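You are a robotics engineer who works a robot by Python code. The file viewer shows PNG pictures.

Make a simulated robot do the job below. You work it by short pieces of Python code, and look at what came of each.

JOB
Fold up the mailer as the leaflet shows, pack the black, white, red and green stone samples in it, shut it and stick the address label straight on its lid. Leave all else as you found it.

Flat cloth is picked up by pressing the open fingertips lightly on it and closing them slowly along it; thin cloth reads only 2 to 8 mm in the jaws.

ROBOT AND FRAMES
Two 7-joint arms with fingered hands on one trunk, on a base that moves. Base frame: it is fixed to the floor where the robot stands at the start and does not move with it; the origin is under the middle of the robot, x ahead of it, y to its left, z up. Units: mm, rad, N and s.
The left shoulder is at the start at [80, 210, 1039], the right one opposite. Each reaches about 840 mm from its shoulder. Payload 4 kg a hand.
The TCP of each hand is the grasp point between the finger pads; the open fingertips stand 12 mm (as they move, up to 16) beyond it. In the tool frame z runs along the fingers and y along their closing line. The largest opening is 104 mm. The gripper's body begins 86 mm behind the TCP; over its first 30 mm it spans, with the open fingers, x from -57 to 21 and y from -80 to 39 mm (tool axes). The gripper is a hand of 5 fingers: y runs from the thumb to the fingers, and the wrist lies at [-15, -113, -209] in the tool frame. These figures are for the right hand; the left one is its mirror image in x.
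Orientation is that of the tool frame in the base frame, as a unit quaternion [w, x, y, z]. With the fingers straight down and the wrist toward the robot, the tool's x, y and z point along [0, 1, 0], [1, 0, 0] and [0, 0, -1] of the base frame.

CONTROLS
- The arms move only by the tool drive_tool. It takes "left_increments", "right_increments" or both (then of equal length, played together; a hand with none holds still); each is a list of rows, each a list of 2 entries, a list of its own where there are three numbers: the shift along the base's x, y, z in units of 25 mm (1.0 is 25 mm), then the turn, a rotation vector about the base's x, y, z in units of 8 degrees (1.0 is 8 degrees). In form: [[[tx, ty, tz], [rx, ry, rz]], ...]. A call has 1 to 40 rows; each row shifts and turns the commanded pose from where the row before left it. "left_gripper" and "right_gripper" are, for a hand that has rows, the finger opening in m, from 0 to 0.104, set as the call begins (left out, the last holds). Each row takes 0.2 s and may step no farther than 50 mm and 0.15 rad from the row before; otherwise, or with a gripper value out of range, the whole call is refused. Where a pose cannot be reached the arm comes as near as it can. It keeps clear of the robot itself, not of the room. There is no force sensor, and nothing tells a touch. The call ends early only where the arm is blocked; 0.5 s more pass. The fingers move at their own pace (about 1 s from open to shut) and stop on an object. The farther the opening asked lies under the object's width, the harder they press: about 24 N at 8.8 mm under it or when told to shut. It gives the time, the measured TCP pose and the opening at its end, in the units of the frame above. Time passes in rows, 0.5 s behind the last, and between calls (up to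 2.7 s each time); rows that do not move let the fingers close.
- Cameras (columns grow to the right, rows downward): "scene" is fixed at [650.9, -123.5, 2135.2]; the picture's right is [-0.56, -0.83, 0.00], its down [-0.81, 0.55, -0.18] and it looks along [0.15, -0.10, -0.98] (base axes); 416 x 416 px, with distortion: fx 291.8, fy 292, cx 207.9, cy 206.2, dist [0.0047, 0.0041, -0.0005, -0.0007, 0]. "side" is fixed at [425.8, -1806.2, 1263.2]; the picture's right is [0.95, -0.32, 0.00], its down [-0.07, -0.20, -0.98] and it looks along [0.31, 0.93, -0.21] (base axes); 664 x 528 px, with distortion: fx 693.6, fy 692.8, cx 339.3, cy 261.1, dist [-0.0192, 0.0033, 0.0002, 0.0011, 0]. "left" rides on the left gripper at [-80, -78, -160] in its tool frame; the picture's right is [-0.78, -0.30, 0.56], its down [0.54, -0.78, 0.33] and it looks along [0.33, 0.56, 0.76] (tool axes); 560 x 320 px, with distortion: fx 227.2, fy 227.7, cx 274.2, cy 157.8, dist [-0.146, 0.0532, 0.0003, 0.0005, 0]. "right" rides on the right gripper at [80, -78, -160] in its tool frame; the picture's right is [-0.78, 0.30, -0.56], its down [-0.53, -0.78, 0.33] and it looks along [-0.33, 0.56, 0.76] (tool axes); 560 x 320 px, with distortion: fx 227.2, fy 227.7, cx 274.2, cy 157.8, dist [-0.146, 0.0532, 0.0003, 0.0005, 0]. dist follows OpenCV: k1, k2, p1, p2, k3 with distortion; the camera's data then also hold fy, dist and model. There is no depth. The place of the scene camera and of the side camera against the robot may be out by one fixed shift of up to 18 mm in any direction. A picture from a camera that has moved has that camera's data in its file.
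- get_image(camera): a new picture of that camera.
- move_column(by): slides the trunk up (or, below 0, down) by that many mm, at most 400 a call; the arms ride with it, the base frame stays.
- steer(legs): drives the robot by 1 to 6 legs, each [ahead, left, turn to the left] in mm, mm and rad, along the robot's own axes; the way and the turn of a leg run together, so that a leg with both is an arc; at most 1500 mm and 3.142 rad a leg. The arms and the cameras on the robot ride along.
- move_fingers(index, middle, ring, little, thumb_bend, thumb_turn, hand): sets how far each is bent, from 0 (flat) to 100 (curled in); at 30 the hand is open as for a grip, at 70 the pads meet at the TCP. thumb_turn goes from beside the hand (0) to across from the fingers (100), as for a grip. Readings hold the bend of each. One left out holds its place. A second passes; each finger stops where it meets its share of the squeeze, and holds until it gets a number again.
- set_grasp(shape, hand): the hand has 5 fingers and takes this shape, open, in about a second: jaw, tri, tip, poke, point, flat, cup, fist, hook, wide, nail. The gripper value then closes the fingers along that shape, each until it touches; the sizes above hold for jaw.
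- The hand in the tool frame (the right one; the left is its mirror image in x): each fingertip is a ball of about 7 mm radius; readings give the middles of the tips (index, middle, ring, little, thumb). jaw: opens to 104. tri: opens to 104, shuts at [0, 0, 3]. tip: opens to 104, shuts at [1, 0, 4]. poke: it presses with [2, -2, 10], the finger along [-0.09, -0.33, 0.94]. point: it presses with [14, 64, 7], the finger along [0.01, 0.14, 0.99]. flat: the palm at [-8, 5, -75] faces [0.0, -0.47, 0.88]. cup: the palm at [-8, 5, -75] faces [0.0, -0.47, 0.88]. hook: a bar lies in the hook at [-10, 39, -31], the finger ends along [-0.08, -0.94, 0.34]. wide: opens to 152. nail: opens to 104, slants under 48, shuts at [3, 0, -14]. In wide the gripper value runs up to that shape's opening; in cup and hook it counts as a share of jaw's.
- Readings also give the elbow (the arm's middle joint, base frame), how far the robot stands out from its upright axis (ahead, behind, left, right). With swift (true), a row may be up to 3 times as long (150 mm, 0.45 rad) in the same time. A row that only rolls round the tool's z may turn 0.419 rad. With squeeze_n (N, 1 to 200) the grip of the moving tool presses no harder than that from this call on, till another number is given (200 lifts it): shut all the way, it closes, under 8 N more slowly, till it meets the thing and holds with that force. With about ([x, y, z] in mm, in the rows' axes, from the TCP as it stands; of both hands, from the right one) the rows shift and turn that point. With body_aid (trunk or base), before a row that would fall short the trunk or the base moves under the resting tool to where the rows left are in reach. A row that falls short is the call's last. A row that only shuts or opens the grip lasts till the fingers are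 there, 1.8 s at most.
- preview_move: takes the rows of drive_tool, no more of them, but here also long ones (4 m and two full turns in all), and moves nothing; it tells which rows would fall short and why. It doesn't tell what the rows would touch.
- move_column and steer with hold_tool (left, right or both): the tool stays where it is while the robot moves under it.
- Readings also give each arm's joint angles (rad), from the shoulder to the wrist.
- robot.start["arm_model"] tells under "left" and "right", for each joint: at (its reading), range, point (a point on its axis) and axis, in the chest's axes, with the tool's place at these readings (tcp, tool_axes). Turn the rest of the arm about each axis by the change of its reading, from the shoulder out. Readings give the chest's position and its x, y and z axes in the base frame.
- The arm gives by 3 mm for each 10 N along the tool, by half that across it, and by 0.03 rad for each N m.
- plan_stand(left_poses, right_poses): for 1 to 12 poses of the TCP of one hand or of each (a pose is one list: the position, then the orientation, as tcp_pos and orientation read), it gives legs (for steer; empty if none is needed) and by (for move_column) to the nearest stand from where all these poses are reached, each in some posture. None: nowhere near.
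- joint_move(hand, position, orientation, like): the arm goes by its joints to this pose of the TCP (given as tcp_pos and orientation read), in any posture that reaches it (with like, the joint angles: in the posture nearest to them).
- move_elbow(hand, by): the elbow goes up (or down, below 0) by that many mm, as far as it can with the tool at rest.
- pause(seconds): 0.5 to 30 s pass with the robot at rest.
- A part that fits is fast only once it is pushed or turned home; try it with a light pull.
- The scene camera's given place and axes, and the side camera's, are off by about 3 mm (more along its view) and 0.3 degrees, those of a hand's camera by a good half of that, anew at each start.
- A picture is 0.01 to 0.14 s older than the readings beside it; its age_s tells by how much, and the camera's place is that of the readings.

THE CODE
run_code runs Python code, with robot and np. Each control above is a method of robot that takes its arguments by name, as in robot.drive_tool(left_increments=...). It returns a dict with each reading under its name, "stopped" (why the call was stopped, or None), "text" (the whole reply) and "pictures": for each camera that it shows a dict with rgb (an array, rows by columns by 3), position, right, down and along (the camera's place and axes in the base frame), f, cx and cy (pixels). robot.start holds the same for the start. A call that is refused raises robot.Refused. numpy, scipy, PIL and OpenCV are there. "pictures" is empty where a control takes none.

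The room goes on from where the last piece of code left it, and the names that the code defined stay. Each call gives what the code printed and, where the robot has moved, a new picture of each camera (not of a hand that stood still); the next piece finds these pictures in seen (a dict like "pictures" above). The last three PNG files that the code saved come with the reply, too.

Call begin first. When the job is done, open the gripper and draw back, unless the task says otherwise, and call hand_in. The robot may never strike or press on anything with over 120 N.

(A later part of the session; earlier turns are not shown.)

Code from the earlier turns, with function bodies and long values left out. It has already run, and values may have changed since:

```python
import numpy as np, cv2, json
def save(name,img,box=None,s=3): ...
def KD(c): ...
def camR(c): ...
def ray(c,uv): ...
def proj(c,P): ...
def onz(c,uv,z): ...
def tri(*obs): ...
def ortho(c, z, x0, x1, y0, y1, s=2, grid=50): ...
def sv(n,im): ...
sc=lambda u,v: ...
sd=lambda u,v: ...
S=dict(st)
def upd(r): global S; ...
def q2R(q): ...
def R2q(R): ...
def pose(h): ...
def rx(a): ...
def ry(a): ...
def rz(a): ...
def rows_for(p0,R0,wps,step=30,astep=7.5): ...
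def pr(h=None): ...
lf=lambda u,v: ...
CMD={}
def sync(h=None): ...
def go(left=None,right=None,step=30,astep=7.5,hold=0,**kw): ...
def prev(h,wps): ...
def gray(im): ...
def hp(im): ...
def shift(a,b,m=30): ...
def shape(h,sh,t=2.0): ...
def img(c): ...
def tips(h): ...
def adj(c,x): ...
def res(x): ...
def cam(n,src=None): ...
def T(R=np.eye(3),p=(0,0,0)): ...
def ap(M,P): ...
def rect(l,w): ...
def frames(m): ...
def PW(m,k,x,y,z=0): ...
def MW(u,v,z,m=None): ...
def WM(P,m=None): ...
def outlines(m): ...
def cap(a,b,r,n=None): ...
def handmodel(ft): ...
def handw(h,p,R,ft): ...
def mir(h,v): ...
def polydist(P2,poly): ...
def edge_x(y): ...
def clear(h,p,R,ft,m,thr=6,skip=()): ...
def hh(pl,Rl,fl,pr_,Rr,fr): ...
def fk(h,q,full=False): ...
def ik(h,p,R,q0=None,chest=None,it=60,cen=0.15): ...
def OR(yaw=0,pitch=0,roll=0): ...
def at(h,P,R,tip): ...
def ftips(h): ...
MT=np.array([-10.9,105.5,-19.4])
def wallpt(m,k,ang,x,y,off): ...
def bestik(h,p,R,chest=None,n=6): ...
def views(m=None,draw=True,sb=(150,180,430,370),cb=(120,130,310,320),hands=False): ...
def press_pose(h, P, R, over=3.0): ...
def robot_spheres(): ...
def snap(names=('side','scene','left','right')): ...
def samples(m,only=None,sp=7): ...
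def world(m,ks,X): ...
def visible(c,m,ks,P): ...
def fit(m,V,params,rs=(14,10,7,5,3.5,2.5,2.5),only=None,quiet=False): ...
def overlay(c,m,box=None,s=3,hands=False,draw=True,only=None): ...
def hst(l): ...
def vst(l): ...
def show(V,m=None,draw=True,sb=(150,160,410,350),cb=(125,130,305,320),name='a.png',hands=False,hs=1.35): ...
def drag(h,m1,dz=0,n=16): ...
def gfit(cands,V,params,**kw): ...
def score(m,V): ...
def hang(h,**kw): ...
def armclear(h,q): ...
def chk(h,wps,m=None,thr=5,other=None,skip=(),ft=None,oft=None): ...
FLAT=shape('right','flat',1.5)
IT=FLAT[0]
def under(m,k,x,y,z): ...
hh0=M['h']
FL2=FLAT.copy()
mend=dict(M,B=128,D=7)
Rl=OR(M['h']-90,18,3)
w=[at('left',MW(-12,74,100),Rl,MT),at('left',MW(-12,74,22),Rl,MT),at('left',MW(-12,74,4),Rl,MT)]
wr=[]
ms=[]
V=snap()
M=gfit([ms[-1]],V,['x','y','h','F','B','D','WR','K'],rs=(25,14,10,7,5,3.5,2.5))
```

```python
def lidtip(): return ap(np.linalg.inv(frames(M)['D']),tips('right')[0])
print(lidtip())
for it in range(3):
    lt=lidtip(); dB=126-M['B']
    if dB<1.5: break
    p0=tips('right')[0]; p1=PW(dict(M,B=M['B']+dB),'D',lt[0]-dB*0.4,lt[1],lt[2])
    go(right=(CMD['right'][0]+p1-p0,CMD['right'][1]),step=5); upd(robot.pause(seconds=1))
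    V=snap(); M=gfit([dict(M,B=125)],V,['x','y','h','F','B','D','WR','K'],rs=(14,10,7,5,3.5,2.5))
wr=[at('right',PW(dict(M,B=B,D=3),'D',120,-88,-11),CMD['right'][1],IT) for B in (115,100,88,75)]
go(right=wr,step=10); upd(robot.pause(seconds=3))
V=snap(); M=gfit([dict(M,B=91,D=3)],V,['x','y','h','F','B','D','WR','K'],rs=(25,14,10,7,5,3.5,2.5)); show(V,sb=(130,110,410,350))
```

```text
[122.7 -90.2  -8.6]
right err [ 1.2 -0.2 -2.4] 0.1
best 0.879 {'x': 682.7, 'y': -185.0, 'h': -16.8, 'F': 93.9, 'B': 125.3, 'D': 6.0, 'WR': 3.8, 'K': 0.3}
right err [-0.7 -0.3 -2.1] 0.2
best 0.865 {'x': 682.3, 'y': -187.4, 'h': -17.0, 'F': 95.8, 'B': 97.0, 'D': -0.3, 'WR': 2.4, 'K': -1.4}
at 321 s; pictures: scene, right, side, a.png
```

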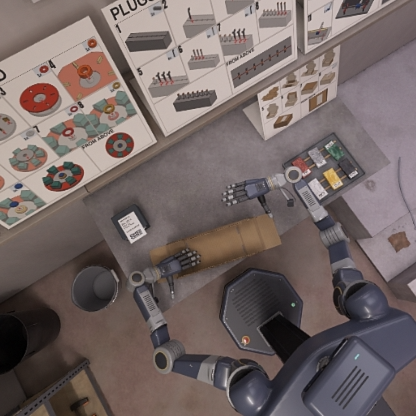

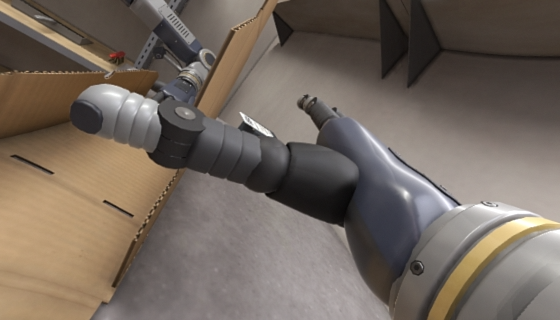

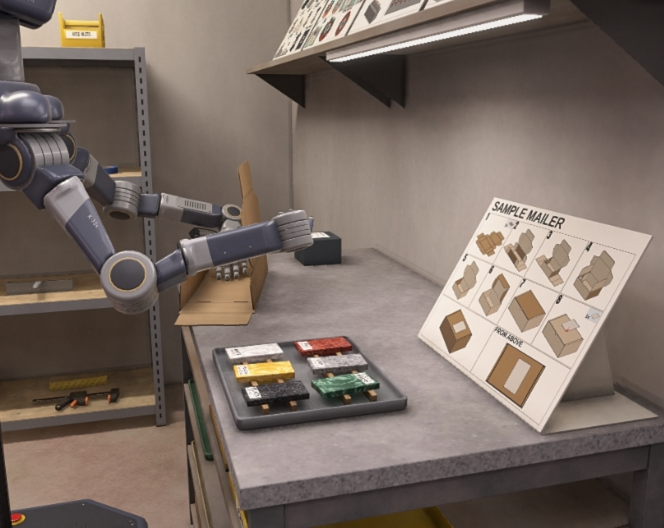

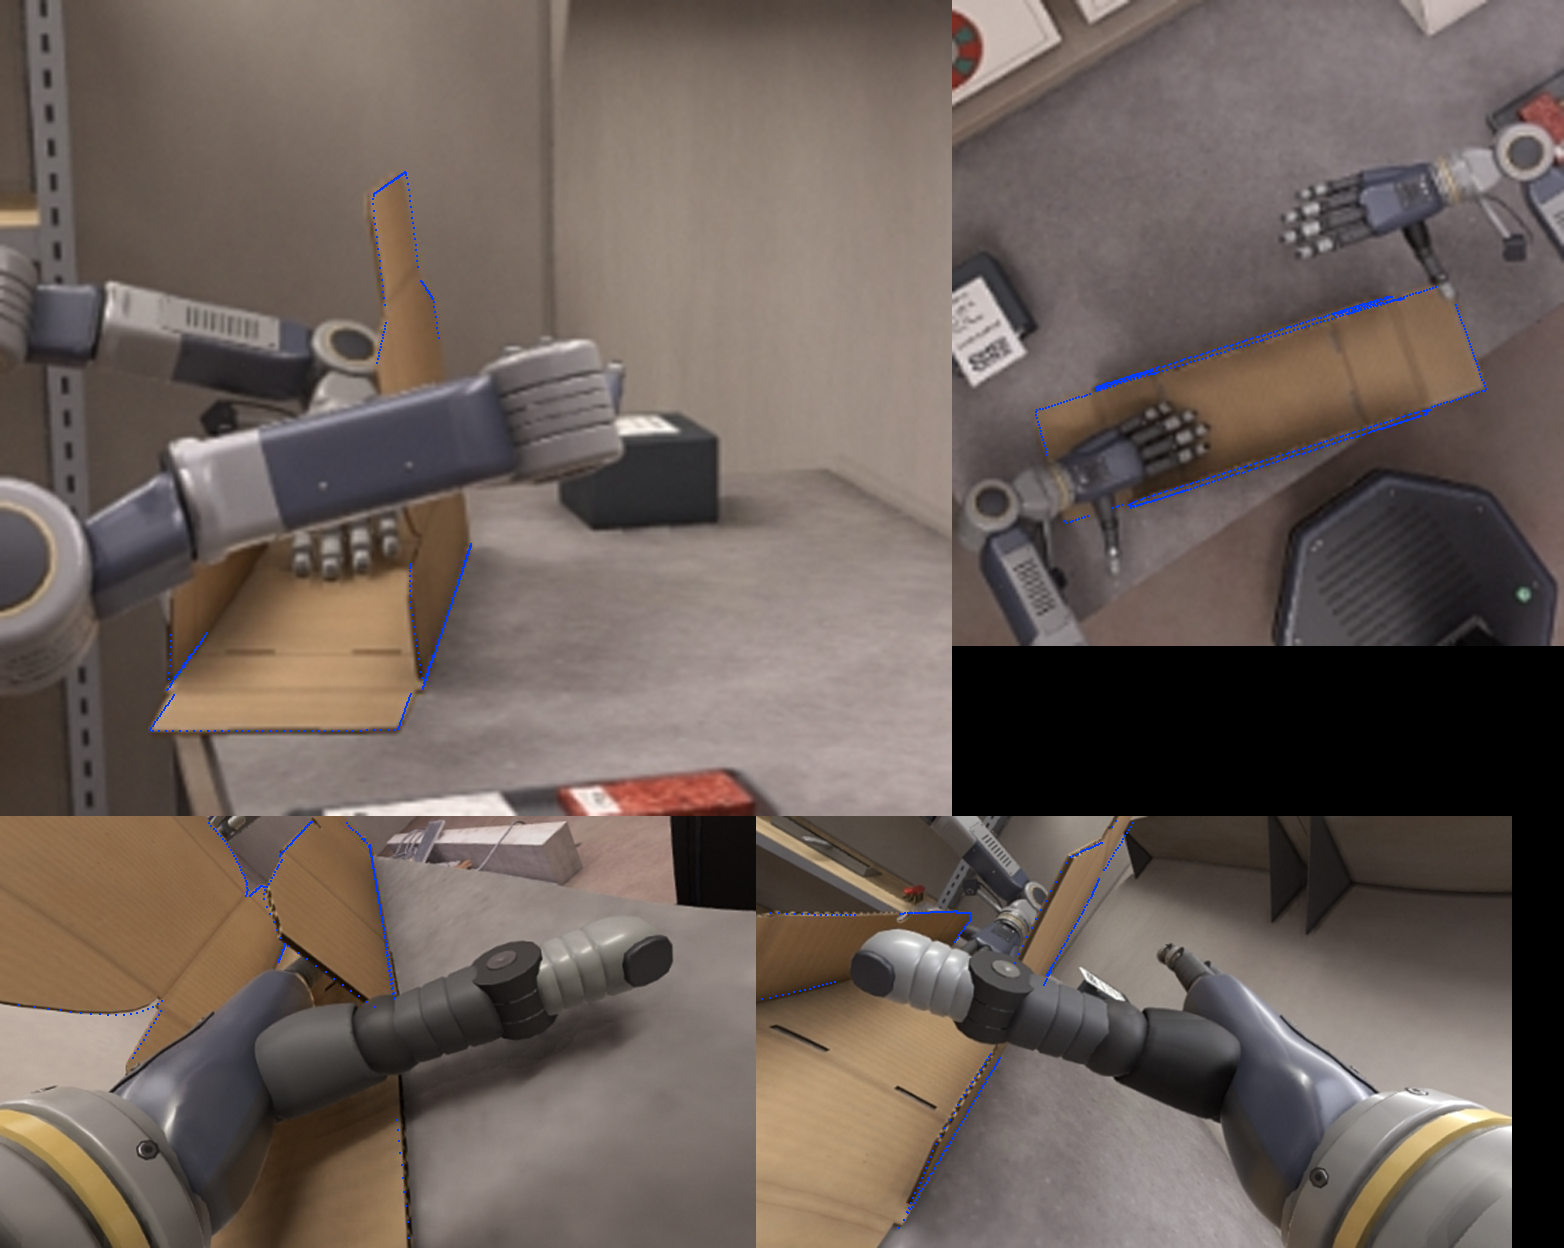

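```python
M.update(WR=0,K=0,D=0)
def pointer(h):
    upd(robot.set_grasp(shape='point',hand=h)); upd(robot.pause(seconds=1.5)); upd(robot.move_fingers(index=2,hand=h)); upd(robot.pause(seconds=1)); return ftips(h)
p,R=CMD['right']; pl,Rl=CMD['left']
uu=MW(1,0,0)-MW(0,0,0); vv=MW(0,1,0)-MW(0,0,0)
go(right=[(p-vv*125,R),(p-vv*135-uu*60,OR(M['h']+90,20))],left=[(pl+[0,0,25],Rl),(pl+[0,0,130]-uu*25+vv*20,Rl)],step=20)
upd(robot.set_grasp(shape='tri',hand='left'))
PT=pointer('right'); print(PT.tolist(),S['left_fingertips'])
Rl=OR(M['h']-88,1.4,10)
go(left=(MW(-12,25,125),Rl),left_gripper=0.104)
pl,_=press_pose('left',MW(-8,22,0),Rl,4)
w=[(pl+[0,0,60],Rl),(pl+[0,0,10],Rl),(pl,Rl)]; chk('left',w,thr=10,skip=('base',))
go(left=w[:2],step=20); go(left=w[2:],step=4); print(WM(tips('left'))[[0,1,4]])
V=snap(); M=gfit([M],V,['x','y','h','F','B','D'])
def earpt(k,phi,d=52,z=42,off=-8.5,m=None):
    m=dict(m or M); m[k]=phi; sg=1 if k in('FL','BR') else -1
    return PW(m,k,d,sg*z,off),m
IP=PT[0]; w=[];ms=[]
for phi,yw in ((-18,92),(0,92),(20,90),(40,88),(60,85),(80,82),(100,80),(118,80)):
    P,m=earpt('BR',phi); w.append(at('right',P,OR(M['h']+yw,10),IP)); ms.append(dict(m,BR=max(phi,0)))
w0=(w[0][0]-vv*45+[0,0,15],w[0][1])
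chk('right',[w0]+w,[M]+ms,thr=6); print(prev('right',[w0]+w))
```

```text
left err [-2.5  1.8 -0.9] 0.2
right err [-0.8 -0.  -2.3] 0.3
[[11.1, 94.0, -22.8], [-10.4, -7.5, -57.0], [-25.4, -8.5, -63.4], [-36.7, -9.9, -67.6], [17.6, 31.2, -25.5]] [[-9.3, 58.1, 2.9], [8.7, 59.0, 2.7], [25.1, -7.6, -55.1], [36.4, -7.8, -61.7], [0.2, -58.8, 2.8]]
left err [-0.1  2.1 -1.4] 0.2
0 [ 681. -164.  920.] ik 0.0 0.74 arm 182 hh 171 {}
1 [ 681. -164.  870.] ik 0.0 0.76 arm 155 hh 191 {'table:index': 9.1, 'table:thumb': 7.0}
2 [ 681. -164.  860.] ik 0.0 0.75 arm 145 hh 197 {'table:index': -0.9, 'table:middle': 2.4, 'table:thumb': -3.0}
left err [-0.3  2.7 -1.2] 0.2
left err [-2.3  0.3  2.2] 0.2
[[-17.3 -36.9   8.2]
 [  0.4 -37.2  11.6]
 [-11.9  81.1   8.7]]
best 0.825 {'x': 683.6, 'y': -187.6, 'h': -16.9, 'F': 93.3, 'B': 99.4, 'D': -2.5}
0 [ 702. -508.  874.] ik 0.0 0.49 arm 94 hh 184 {}
1 [ 715. -465.  859.] ik 0.0 0.61 arm 84 hh 144 {}
2 [ 699. -465.  856.] ik 0.0 0.61 arm 83 hh 140 {'BR:index_m': 3.6, 'BR:index': 0.5}
3 [ 679. -459.  853.] ik 0.0 0.64 arm 83 hh 130 {'BR:index': 0.5}
4 [ 662. -448.  850.] ik 0.0 0.62 arm 84 hh 117 {'BR:index': 0.5}
5 [ 647. -431.  848.] ik 0.0 0.55 arm 90 hh 101 {'BR:index': 0.5}
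6 [ 639. -412.  847.] ik 0.0 0.51 arm 99 hh 84 {'BR:index': 0.5}
7 [ 639. -393.  846.] ik 0.0 0.52 arm 108 hh 65 {'BR:index': 0.5}
8 [ 646. -378.  847.] ik 0.0 0.59 arm 112 hh 51 {'BR:index': 0.5}
every row is in reach
right fingertips at the last pose, as now bent (base frame): [[676.0, -294.0, 883.0], [647.0, -398.0, 900.0], [659.0, -407.0, 906.0], [669.0, -414.0, 910.0], [642.0, -347.0, 876.0]]
at 333 s; pictures: scene, right, left, side
```

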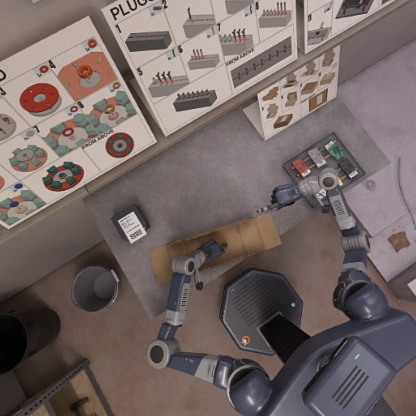

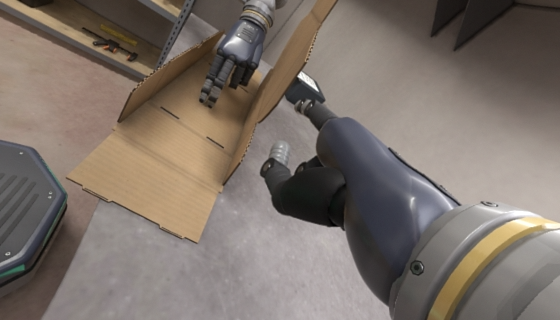

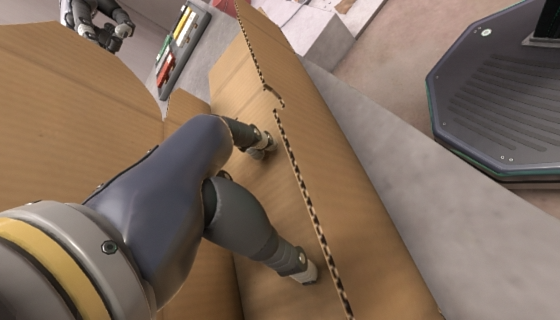

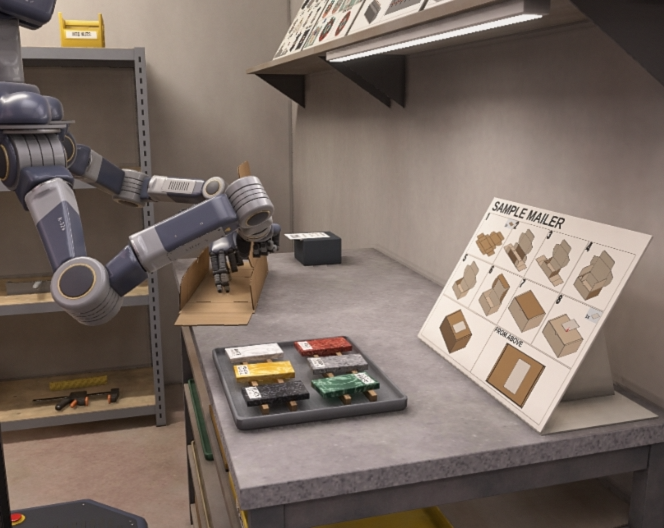

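```python
def earpath(h,k,phis,yaws,pitch=10,z=38):
    w=[];ms=[]; wall='B' if k[0]=='B' else 'F'
    for phi,yw in zip(phis,yaws):
        m=dict(M); 
        if phi>25: m[wall]=min(m[wall],92)
        P,m=earpt(k,phi,z=z,m=m); w.append(at(h,P,OR(M['h']+yw,pitch),IP)); ms.append(dict(m,**{k:max(phi,0)}))
    return w,ms
w,ms=earpath('right','BR',(-18,0,15,30,45,60,75,90,105,118),(92,92,91,89,87,85,83,81,80,80))
go(right=[(w0[0]+[0,0,50],w0[1]),w0,w[0]],step=20)
go(right=w[1:],step=5); upd(robot.pause(seconds=1))
V=snap(); M=gfit([ms[-1],dict(ms[-1],BR=110)],V,['x','y','h','F','B','D','BR'],rs=(14,10,7,5,3.5,2.5)); show(V,sb=(130,130,330,350),name='b.png')
wb,_=earpath('right','BR',(100,85,68),(80,82,84))
go(right=wb,step=8); upd(robot.pause(seconds=2))
V=snap(); M=gfit([dict(M,BR=a) for a in (80,90)],V,['x','y','h','F','B','D','BR'],rs=(14,10,7,5,3.5,2.5))
```

```text
right err [-0.8  0.1 -1.9] 0.3
best 0.407 {'x': 678.3, 'y': -172.5, 'h': -18.5, 'F': 107.1, 'B': 89.6, 'D': 1.2, 'BR': 139.0}
right err [-0.4 -0.5 -1.7] 0.2
best 0.43 {'x': 671.5, 'y': -168.3, 'h': -21.4, 'F': 124.0, 'B': 85.7, 'D': 7.3, 'BR': 61.6}
at 348 s; pictures: scene, right, side, b.png
```

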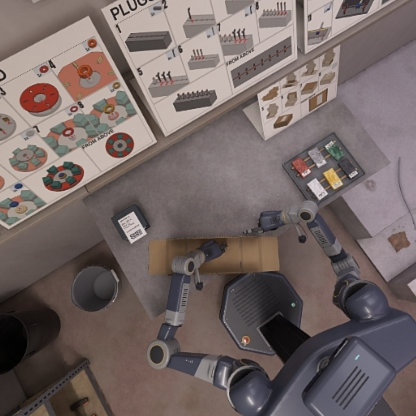

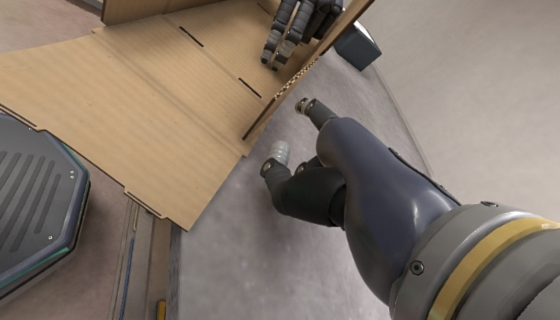

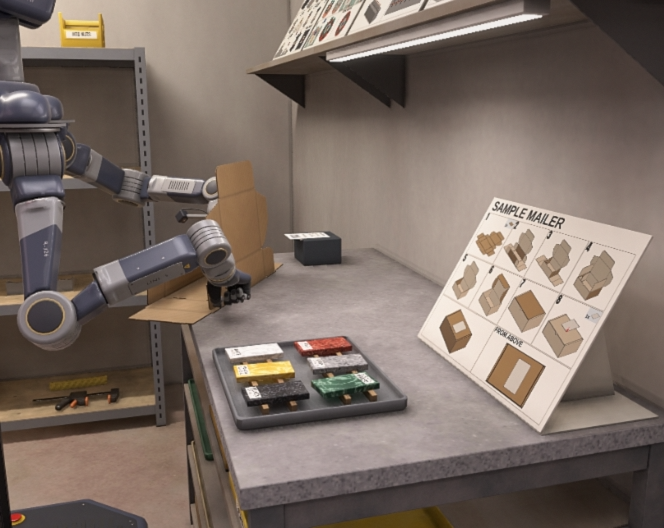

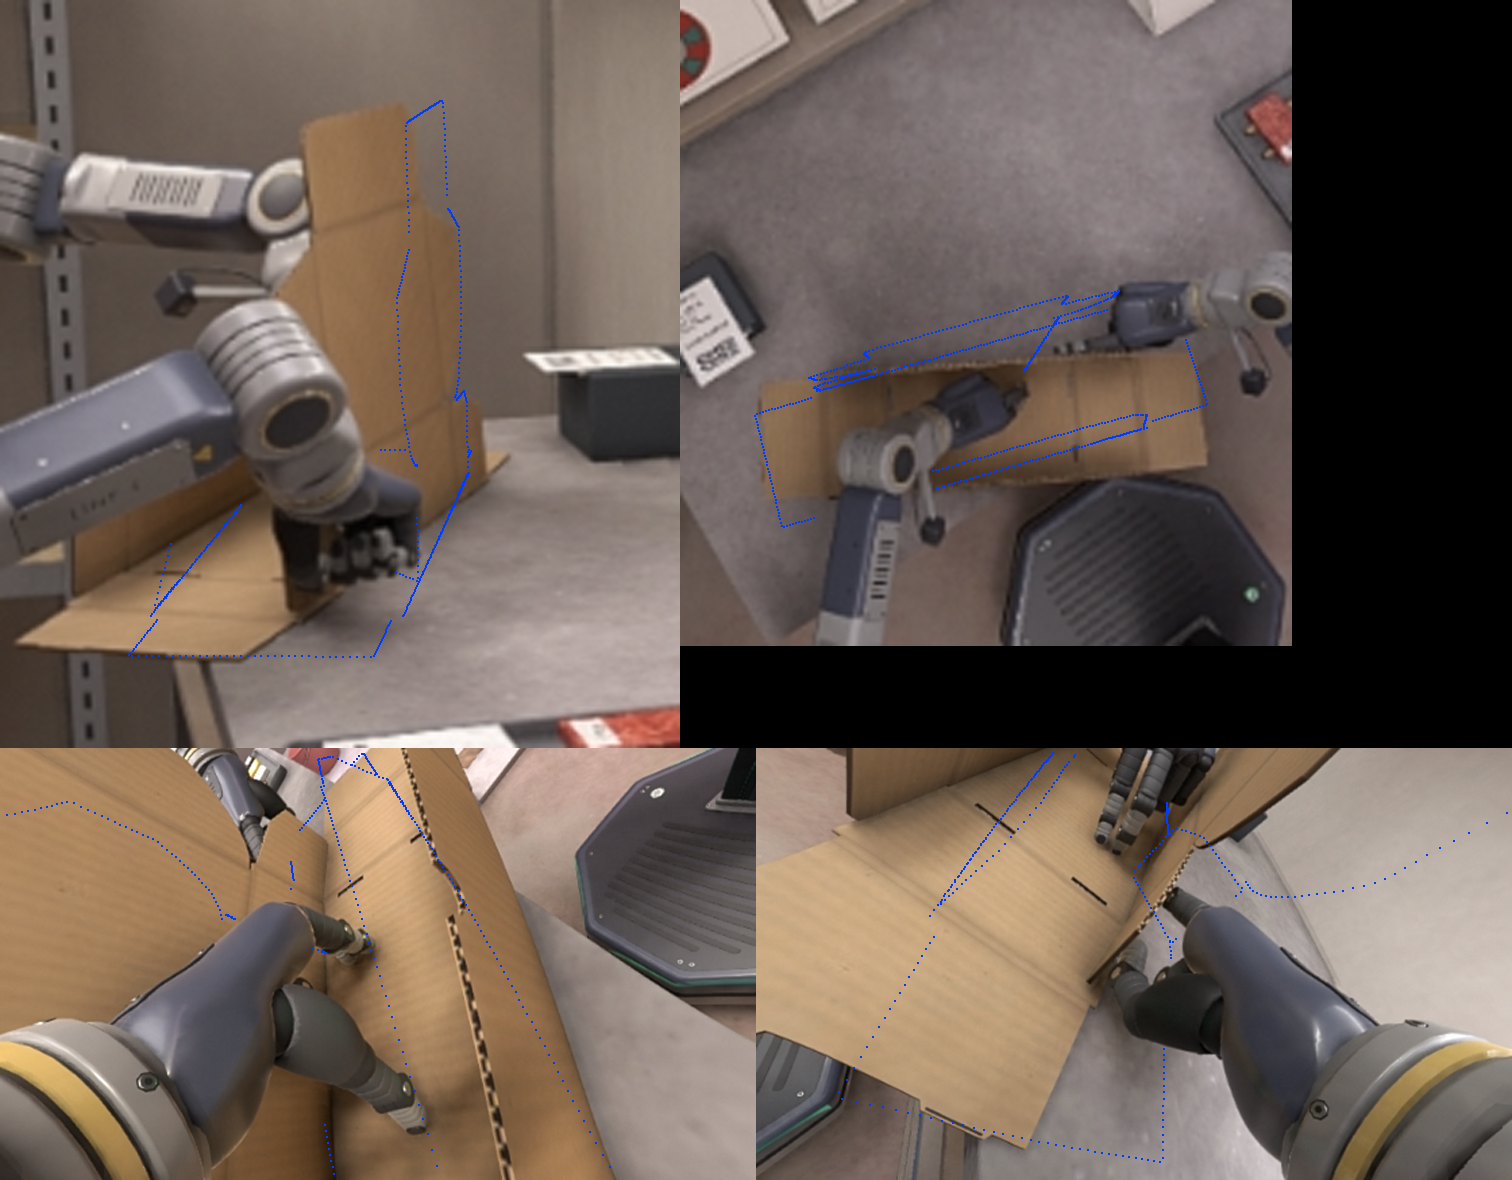

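```python
base=dict(M,F=94,B=97,D=0,BR=3)
M=gfit([dict(base,x=x,y=y,h=h) for x,y in ((655,-175),(665,-165),(650,-160)) for h in (-30,-35)],V,['x','y','h','F','B','D','BR'],rs=(25,14,10,7,5,3.5,2.5))
print(WM(tips('left'))[[0,1,4]],WM(tips('right'))[[0,4]])
save('b.png',V['right']['rgb'],(150,20,350,200),4)
show({k:V[k] for k in('side','scene')},sb=(120,130,330,350))
```

```text
best 0.852 {'x': 657.2, 'y': -159.9, 'h': -32.4, 'F': 94.5, 'B': 95.4, 'D': -0.6, 'BR': 9.7}
[[ 29.6 -48.9   9. ]
 [ 47.3 -44.3  11. ]
 [  3.2  65.6   9.1]] [[  94.1 -136.9   36.9]
 [  95.7 -200.    31.4]]
at 348 s; pictures: b.png, a.png
```

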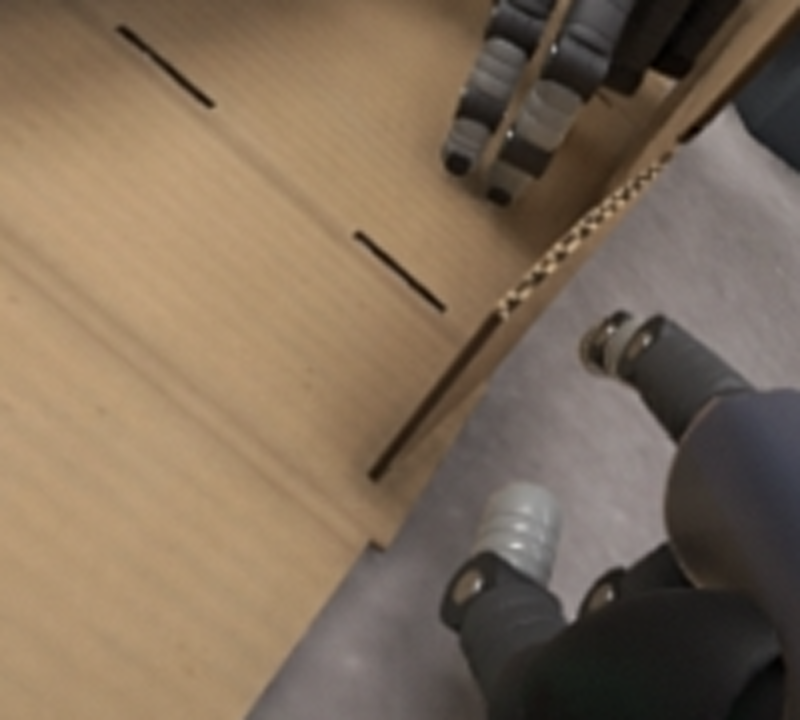

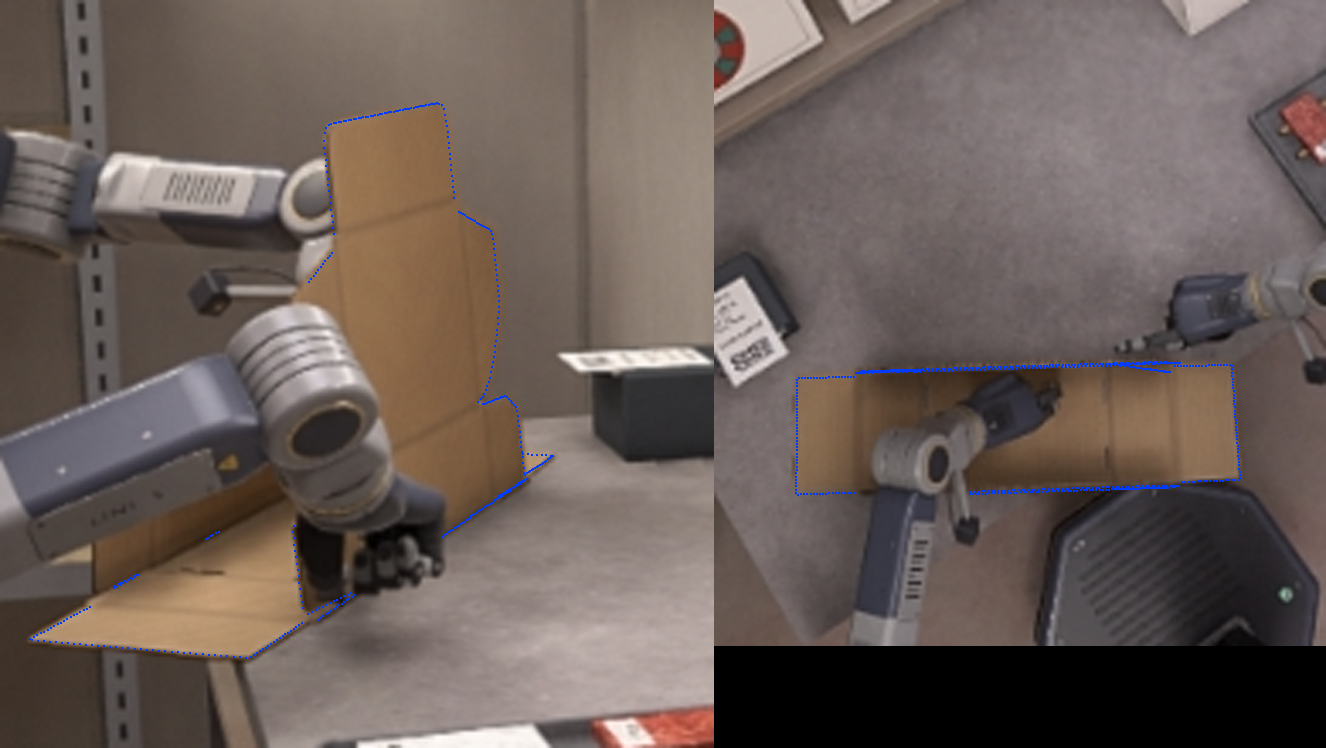

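```python
def uv_(): return MW(1,0,0)-MW(0,0,0),MW(0,1,0)-MW(0,0,0)
uu,vv=uv_()
p,R=CMD['right']
go(right=[(p+uu*15-vv*20+[0,0,20],R),([720,-560,1030],OR(60,10))],step=20)
pl,Rl=CMD['left']
go(left=[(pl+[0,0,15],Rl),(pl-uu*35+[0,0,110],Rl)],step=12)
V=snap(('side','scene')); M=gfit([M],V,['x','y','h','F','B','D','BR'])
Rp=OR(M['h'],-3); pp=PW(M,'F',52,-28)
w=[(pp+[0,0,70],Rp),(pp,Rp)]
mid=(MW(-75,28,135),OR(M['h']-30,0,0))
chk('left',[mid]+w,thr=8); print(prev('left',[mid]+w))
```

```text
right err [ 0.2 -2.2 -1.8] 0.2
left err [-1.2  2.1 -0.2] 0.2
best 0.917 {'x': 659.6, 'y': -162.6, 'h': -32.9, 'F': 94.1, 'B': 94.9, 'D': 0.8, 'BR': 10.9}
0 [612. -98. 986.] ik 0.0 0.55 arm 264 hh 332 {}
1 [611. -98. 974.] ik 0.0 0.39 arm 270 hh 347 {}
2 [611. -98. 904.] ik 0.0 0.43 arm 221 hh 364 {'F:ring_m': 4.8, 'F:ring': 5.8}
every row is in reach
left fingertips at the last pose, as now bent (base frame): [[651.0, -132.0, 897.0], [664.0, -120.0, 897.0], [620.0, -72.0, 959.0], [625.0, -63.0, 966.0], [560.0, -64.0, 906.0]]
at 356 s; pictures: scene, right, left, side
```

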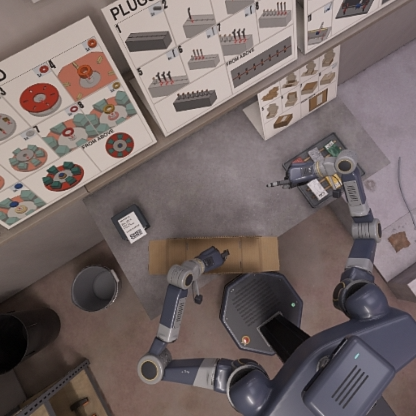

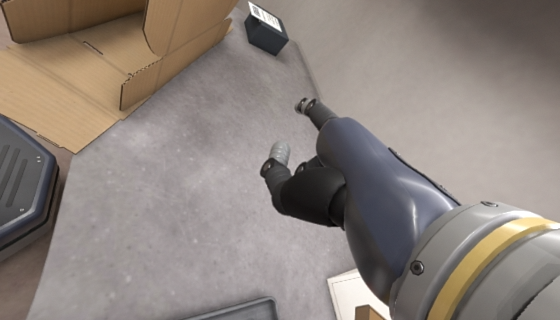

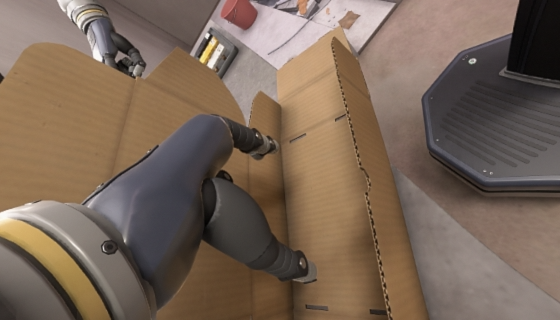

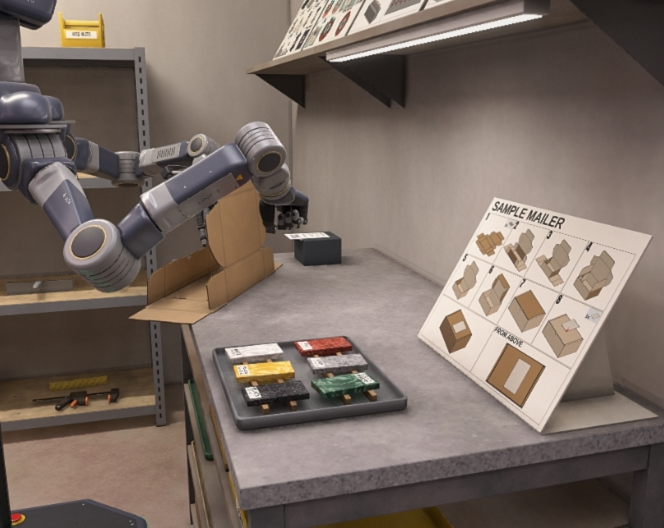

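```python
go(left=[mid,w[0]],left_gripper=0.045,step=20); go(left=w[1:],step=15)
go(left=(pp,Rp),left_gripper=0.0,squeeze_n=14,hold=5)
go(left=(pp+[0,0,3],Rp))
M1=dict(M,x=705,y=-210,h=0)
drag('left',M1,n=24); upd(robot.pause(seconds=3))
V=snap(); M=gfit([dict(M1,h=h) for h in (-10,-4,2)],V,['x','y','h','F','B','D','BR'],rs=(25,14,10,7,5,3.5,2.5)); show(V,sb=(130,130,330,350))
```

```text
left err [-1.4 -0.5 -0.3] 0.4
left err [-0.4  2.2 -0.6] 0.4
left err [-0.5  1.9 -0.6] 0.3
best 0.818 {'x': 700.6, 'y': -209.0, 'h': -0.4, 'F': 97.2, 'B': 91.4, 'D': -1.1, 'BR': 7.1}
at 375 s; pictures: scene, left, side, a.png
```

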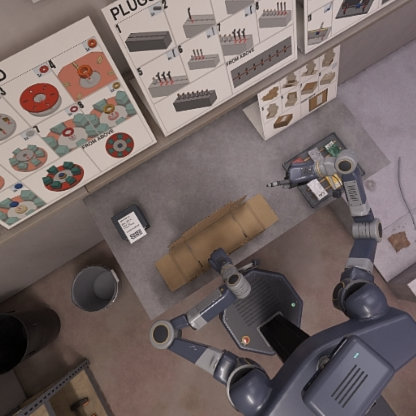

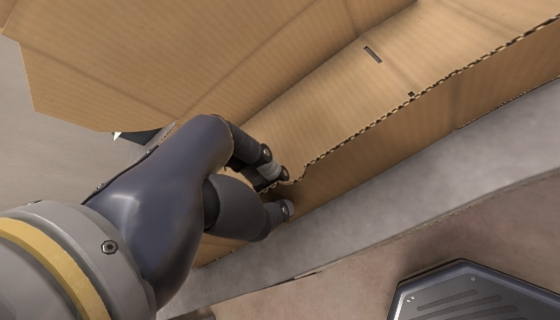

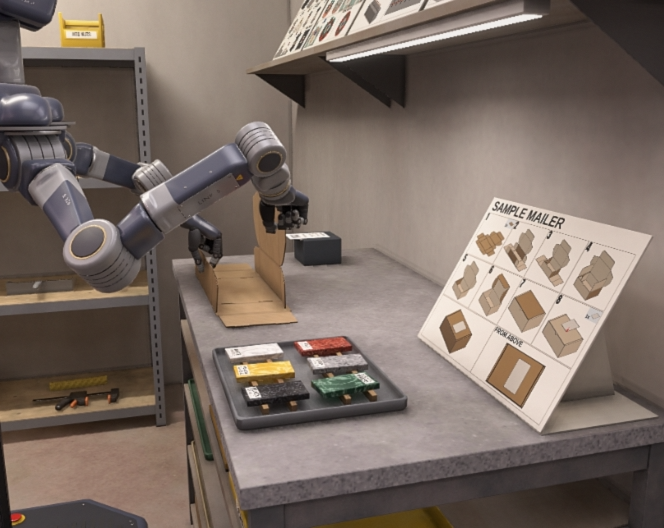

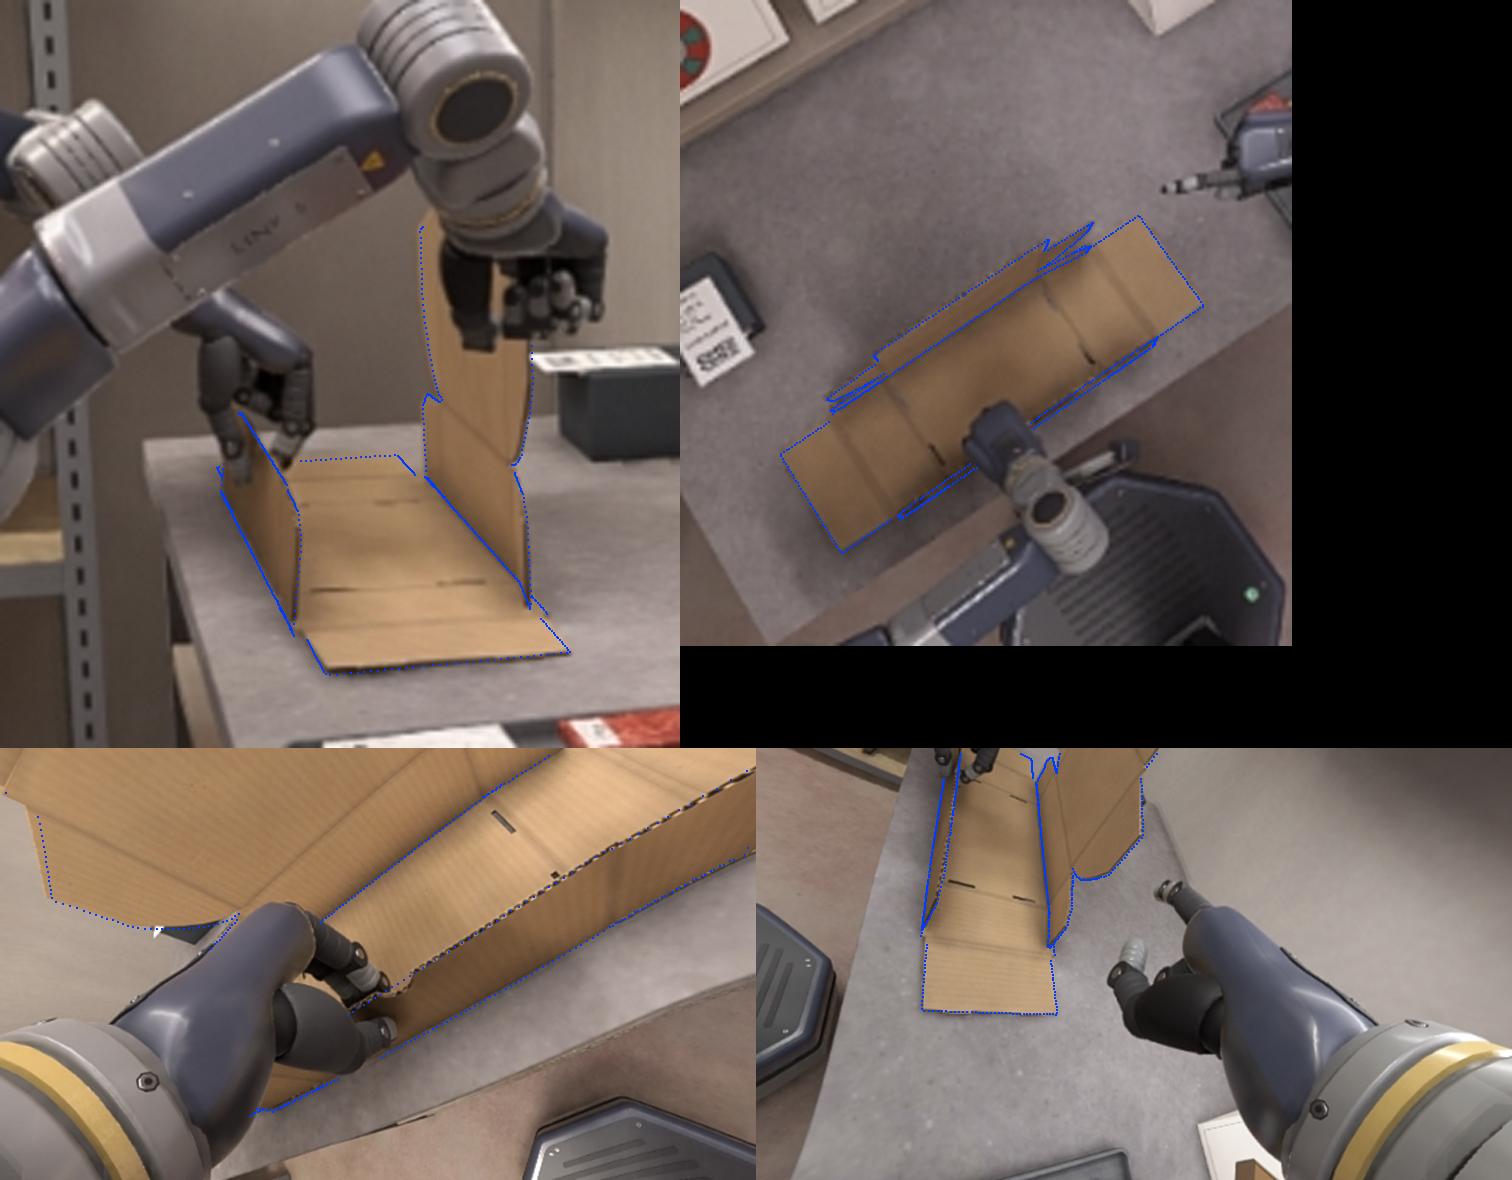

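```python
p,R=CMD['left']
go(left=(p-[0,0,3],R)); go(left=CMD['left'],left_gripper=0.045,hold=3); go(left=(p+[0,0,75],R),step=15)
go(left=(MW(-45,0,130),OR(M['h']-45,1.4)),left_gripper=0.104,hold=2)
V=snap(); M=gfit([M],V,['x','y','h','F','B','D','BR'])
TRI=np.array([[9.3,58.6,3],[-9,59,3.5],[-25,-7.6,-55],[-36.5,-7.8,-62],[0,-59,2]])
def brace(h,u,v,ryaw,over=6,roll=0):
    R=OR(M['h']+ryaw,0.8,roll); p,_=at(h,MW(u,v,0),R,ftips(h)[1]); return press_pose(h,p,R,over)
pl,Rl=brace('left',69,-68,-47)
w=[(pl+MW(-14,0,60)-MW(0,0,0),Rl),(pl+MW(-8,0,14)-MW(0,0,0),Rl),(pl+[0,0,9],Rl),(pl,Rl)]
chk('left',w,dict(M,BR=120),thr=8,skip=('base',))
go(left=w[:3],step=12); go(left=w[3:],step=3); print(WM(tips('left'))[[0,1,4]])
def earpath(h,k,phis,yaws,pitch=10,z=36,d=57):
    w=[];ms=[]; wall='B' if k[0]=='B' else 'F'
    for phi,yw in zip(phis,yaws):
        m=dict(M); 
        if phi>25: m[wall]=min(m[wall],92)
        P,m=earpt(k,phi,d=d,z=z,m=m,off=-8); w.append(at(h,P,OR(M['h']+yw,pitch),IP)); ms.append(dict(m,**{k:max(phi,0)}))
    return w,ms
w,ms=earpath('right','BR',(-12,5,20,35,50,65,80,95,108,120),(90,90,90,88,86,84,82,80,80,80))
uu,vv=uv_(); w0=(w[0][0]-vv*45+[0,0,15],w[0][1])
chk('right',[w0,w[0],w[4],w[-1]],[M,M,ms[4],ms[-1]],thr=3); print(prev('right',[w0]+w))
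go(right=[(w0[0]+[0,0,50],w0[1]),w0,w[0]],step=20)
go(right=w[1:5],step=5); upd(robot.pause(seconds=1))
V=snap(); M=gfit([ms[4],dict(ms[4],BR=30)],V,['x','y','h','F','B','D','BR'],rs=(14,10,7,5,3.5,2.5)); show(V,sb=(130,130,330,350))
```

```text
left err [ 1.4  0.9 -0.2] 0.3
best 0.837 {'x': 701.1, 'y': -209.9, 'h': -0.4, 'F': 95.5, 'B': 92.5, 'D': 0.0, 'BR': 7.3}
0 [ 709. -241.  917.] ik 0.0 0.92 arm 173 hh 205 {'D:palm': 2.1}
1 [ 715. -241.  871.] ik 0.0 0.99 arm 143 hh 223 {'B:middle_p': 4.3, 'B:middle_m': 4.3, 'B:middle': 5.3, 'D:little_p': 4.1, 'D:palm': -1.9}
2 [ 723. -241.  866.] ik 0.0 0.98 arm 134 hh 224 {'B:middle_p': -3.5, 'B:middle_m': -3.4, 'B:middle': -2.4, 'B:ring_p': 5.7, 'B:little_p': 0.5, 'B:little_m': 5.3, 'B:palm': 2.9, 'D:middle_p': 4.5, 'D:ring_p': 3.3, 'D:little_p': -3.7, 'D:palm': -9.7, 'table:index': 5.1, 'table:middle': 5.1, 'table:thumb': 4.0}
3 [ 723. -241.  857.] ik 0.0 0.98 arm 125 hh 229 {'B:middle_p': -3.1, 'B:middle_m': -3.1, 'B:middle': -2.1, 'B:ring_p': 4.9, 'B:little_p': -1.2, 'B:little_m': 5.7, 'B:palm': -4.9, 'D:ring_p': 3.7, 'D:little_p': -3.3, 'D:palm': -9.3, 'table:index': -3.9, 'table:middle': -3.9, 'table:thumb': -5.0}
left err [-0.8  0.3  5. ] 0.9
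[[ 54.8 -78.5   9.5]
 [ 67.9 -68.5   9.7]
 [-19.3  12.7   8.4]]
0 [ 808. -519.  865.] ik 0.0 0.13 arm 109 hh 134 {}
1 [ 808. -474.  850.] ik 0.0 0.32 arm 96 hh 90 {}
2 [ 744. -463.  848.] ik 0.0 0.48 arm 82 hh 72 {'BR:index': -0.3}
3 [ 721. -399.  847.] ik 0.0 0.65 arm 80 hh (23.3, 'index_m', 'index') {'BR:index': 0.3}
every row is in reach
right fingertips at the last pose, as now bent (base frame): [[725.0, -310.0, 884.0], [727.0, -418.0, 901.0], [741.0, -423.0, 907.0], [753.0, -427.0, 910.0], [707.0, -371.0, 878.0]]
right err [-1.2 -0.4 -1.8] 0.1
right err [-0.6  0.6 -1.9] 0.3
best 0.818 {'x': 702.5, 'y': -209.1, 'h': -0.6, 'F': 93.9, 'B': 90.9, 'D': -1.7, 'BR': 53.8}
at 396 s; pictures: scene, right, left, side, a.png
```

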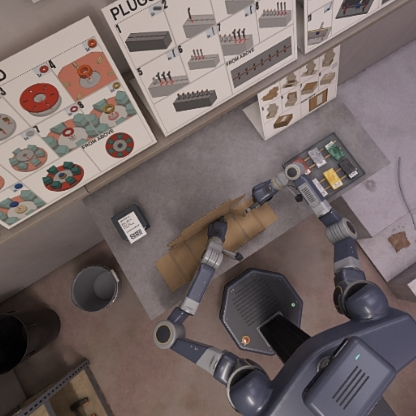

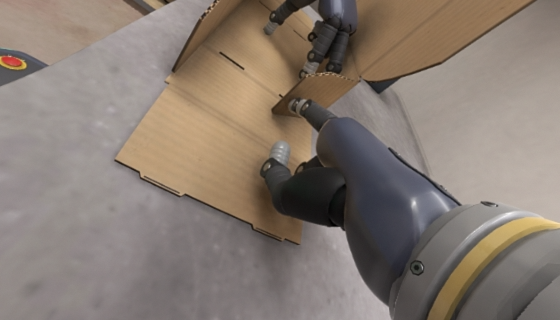

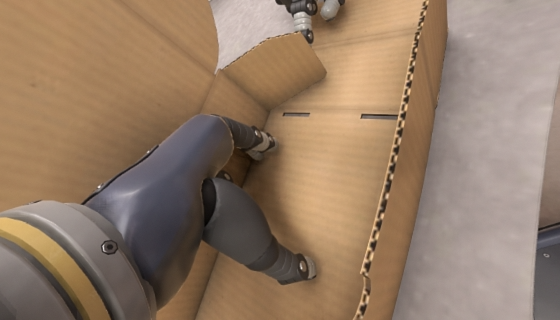

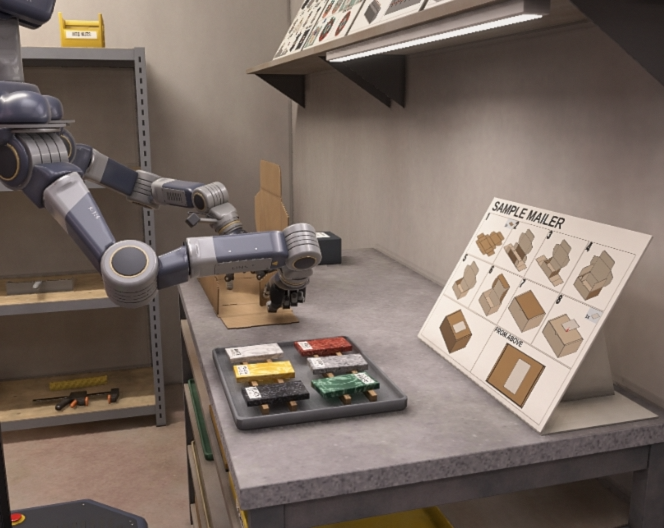

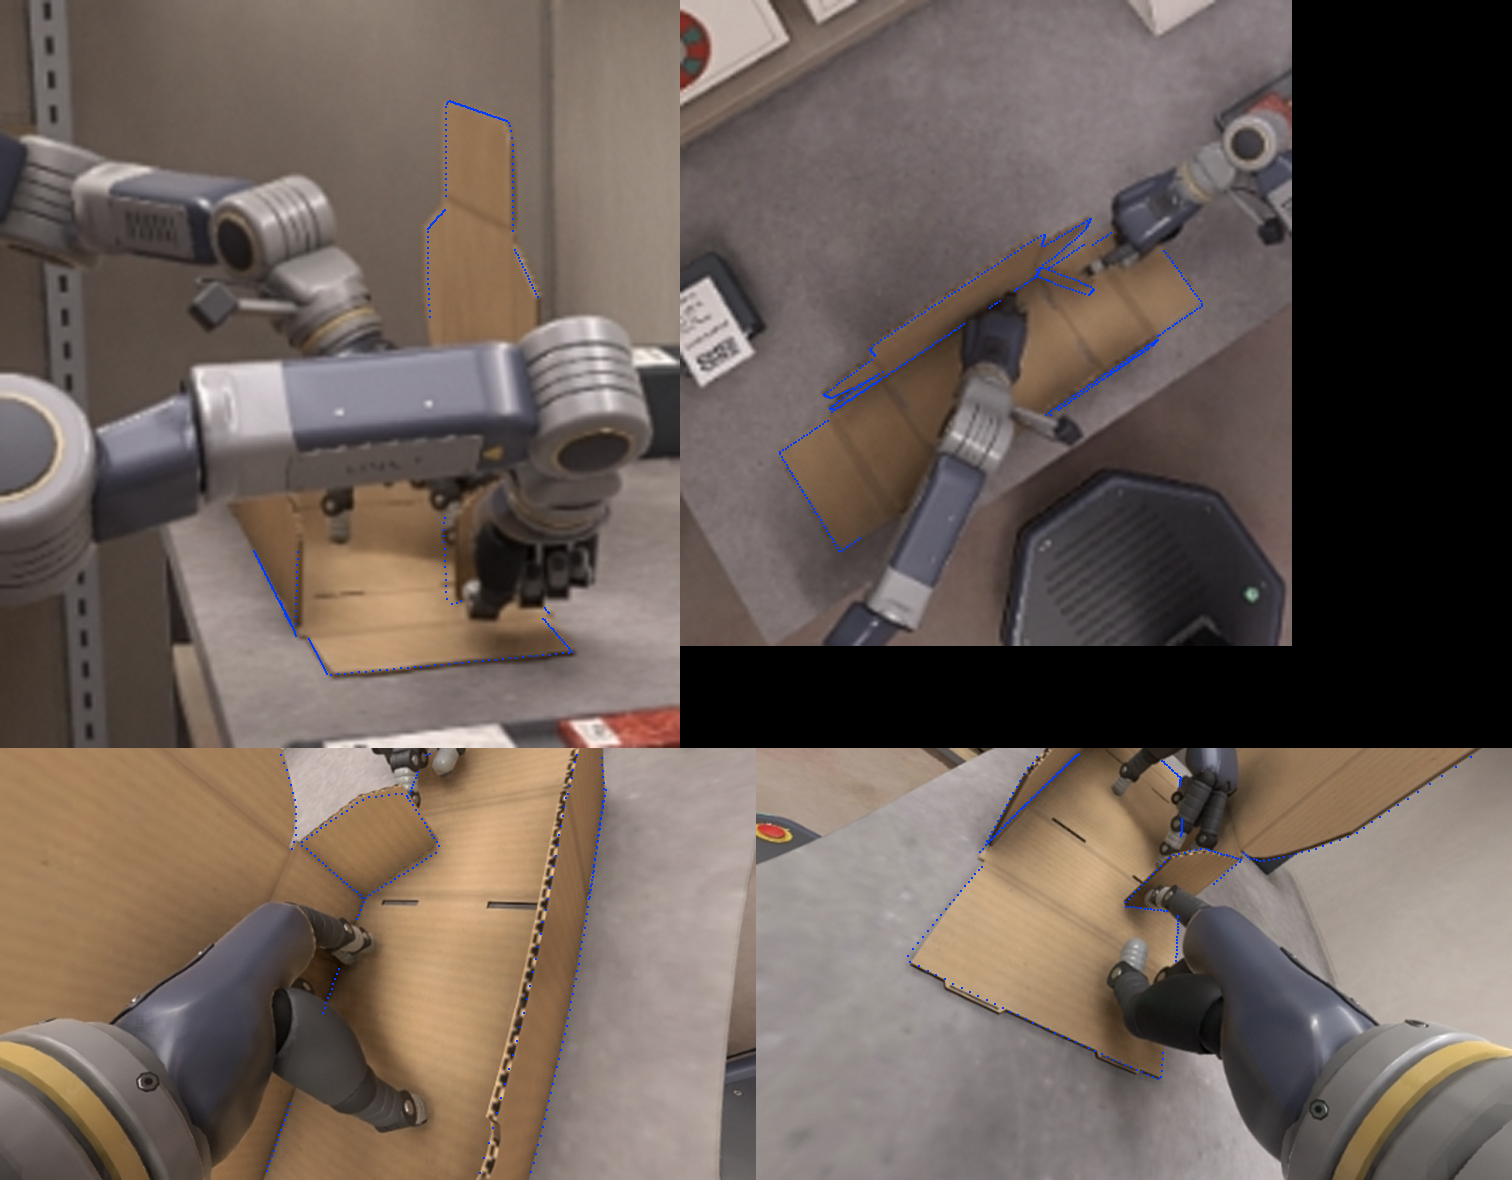

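```python
w,ms=earpath('right','BR',(62,75,88,100,110,118),(84,82,81,80,80,80))
go(right=w,step=5); upd(robot.pause(seconds=1))
V=snap(); M=gfit([ms[-1],dict(ms[-1],BR=110)],V,['x','y','h','F','B','D','BR'],rs=(14,10,7,5,3.5,2.5)); Vb=V; Mb=M
wb,_=earpath('right','BR',(100,85,62),(80,82,84))
go(right=wb,step=8); upd(robot.pause(seconds=2))
V=snap(); M=gfit([dict(M,BR=a) for a in (78,90)],V,['x','y','h','F','B','D','BR'],rs=(14,10,7,5,3.5,2.5))
sv('a.png',hst([overlay(Vb['left'],Mb,(180,0,460,200),2.5),overlay(V['left'],M,(180,0,460,200),2.5)]))
```

```text
right err [-0.2  0.3 -2.3] 0.2
best 0.757 {'x': 702.7, 'y': -210.6, 'h': -0.3, 'F': 94.2, 'B': 80.5, 'D': 16.9, 'BR': 113.6}
right err [-0.3  0.3 -1.7] 0.3
best 0.747 {'x': 702.7, 'y': -209.5, 'h': -0.5, 'F': 94.2, 'B': 82.1, 'D': 15.7, 'BR': 88.7}
at 410 s; pictures: scene, right, side, a.png
```

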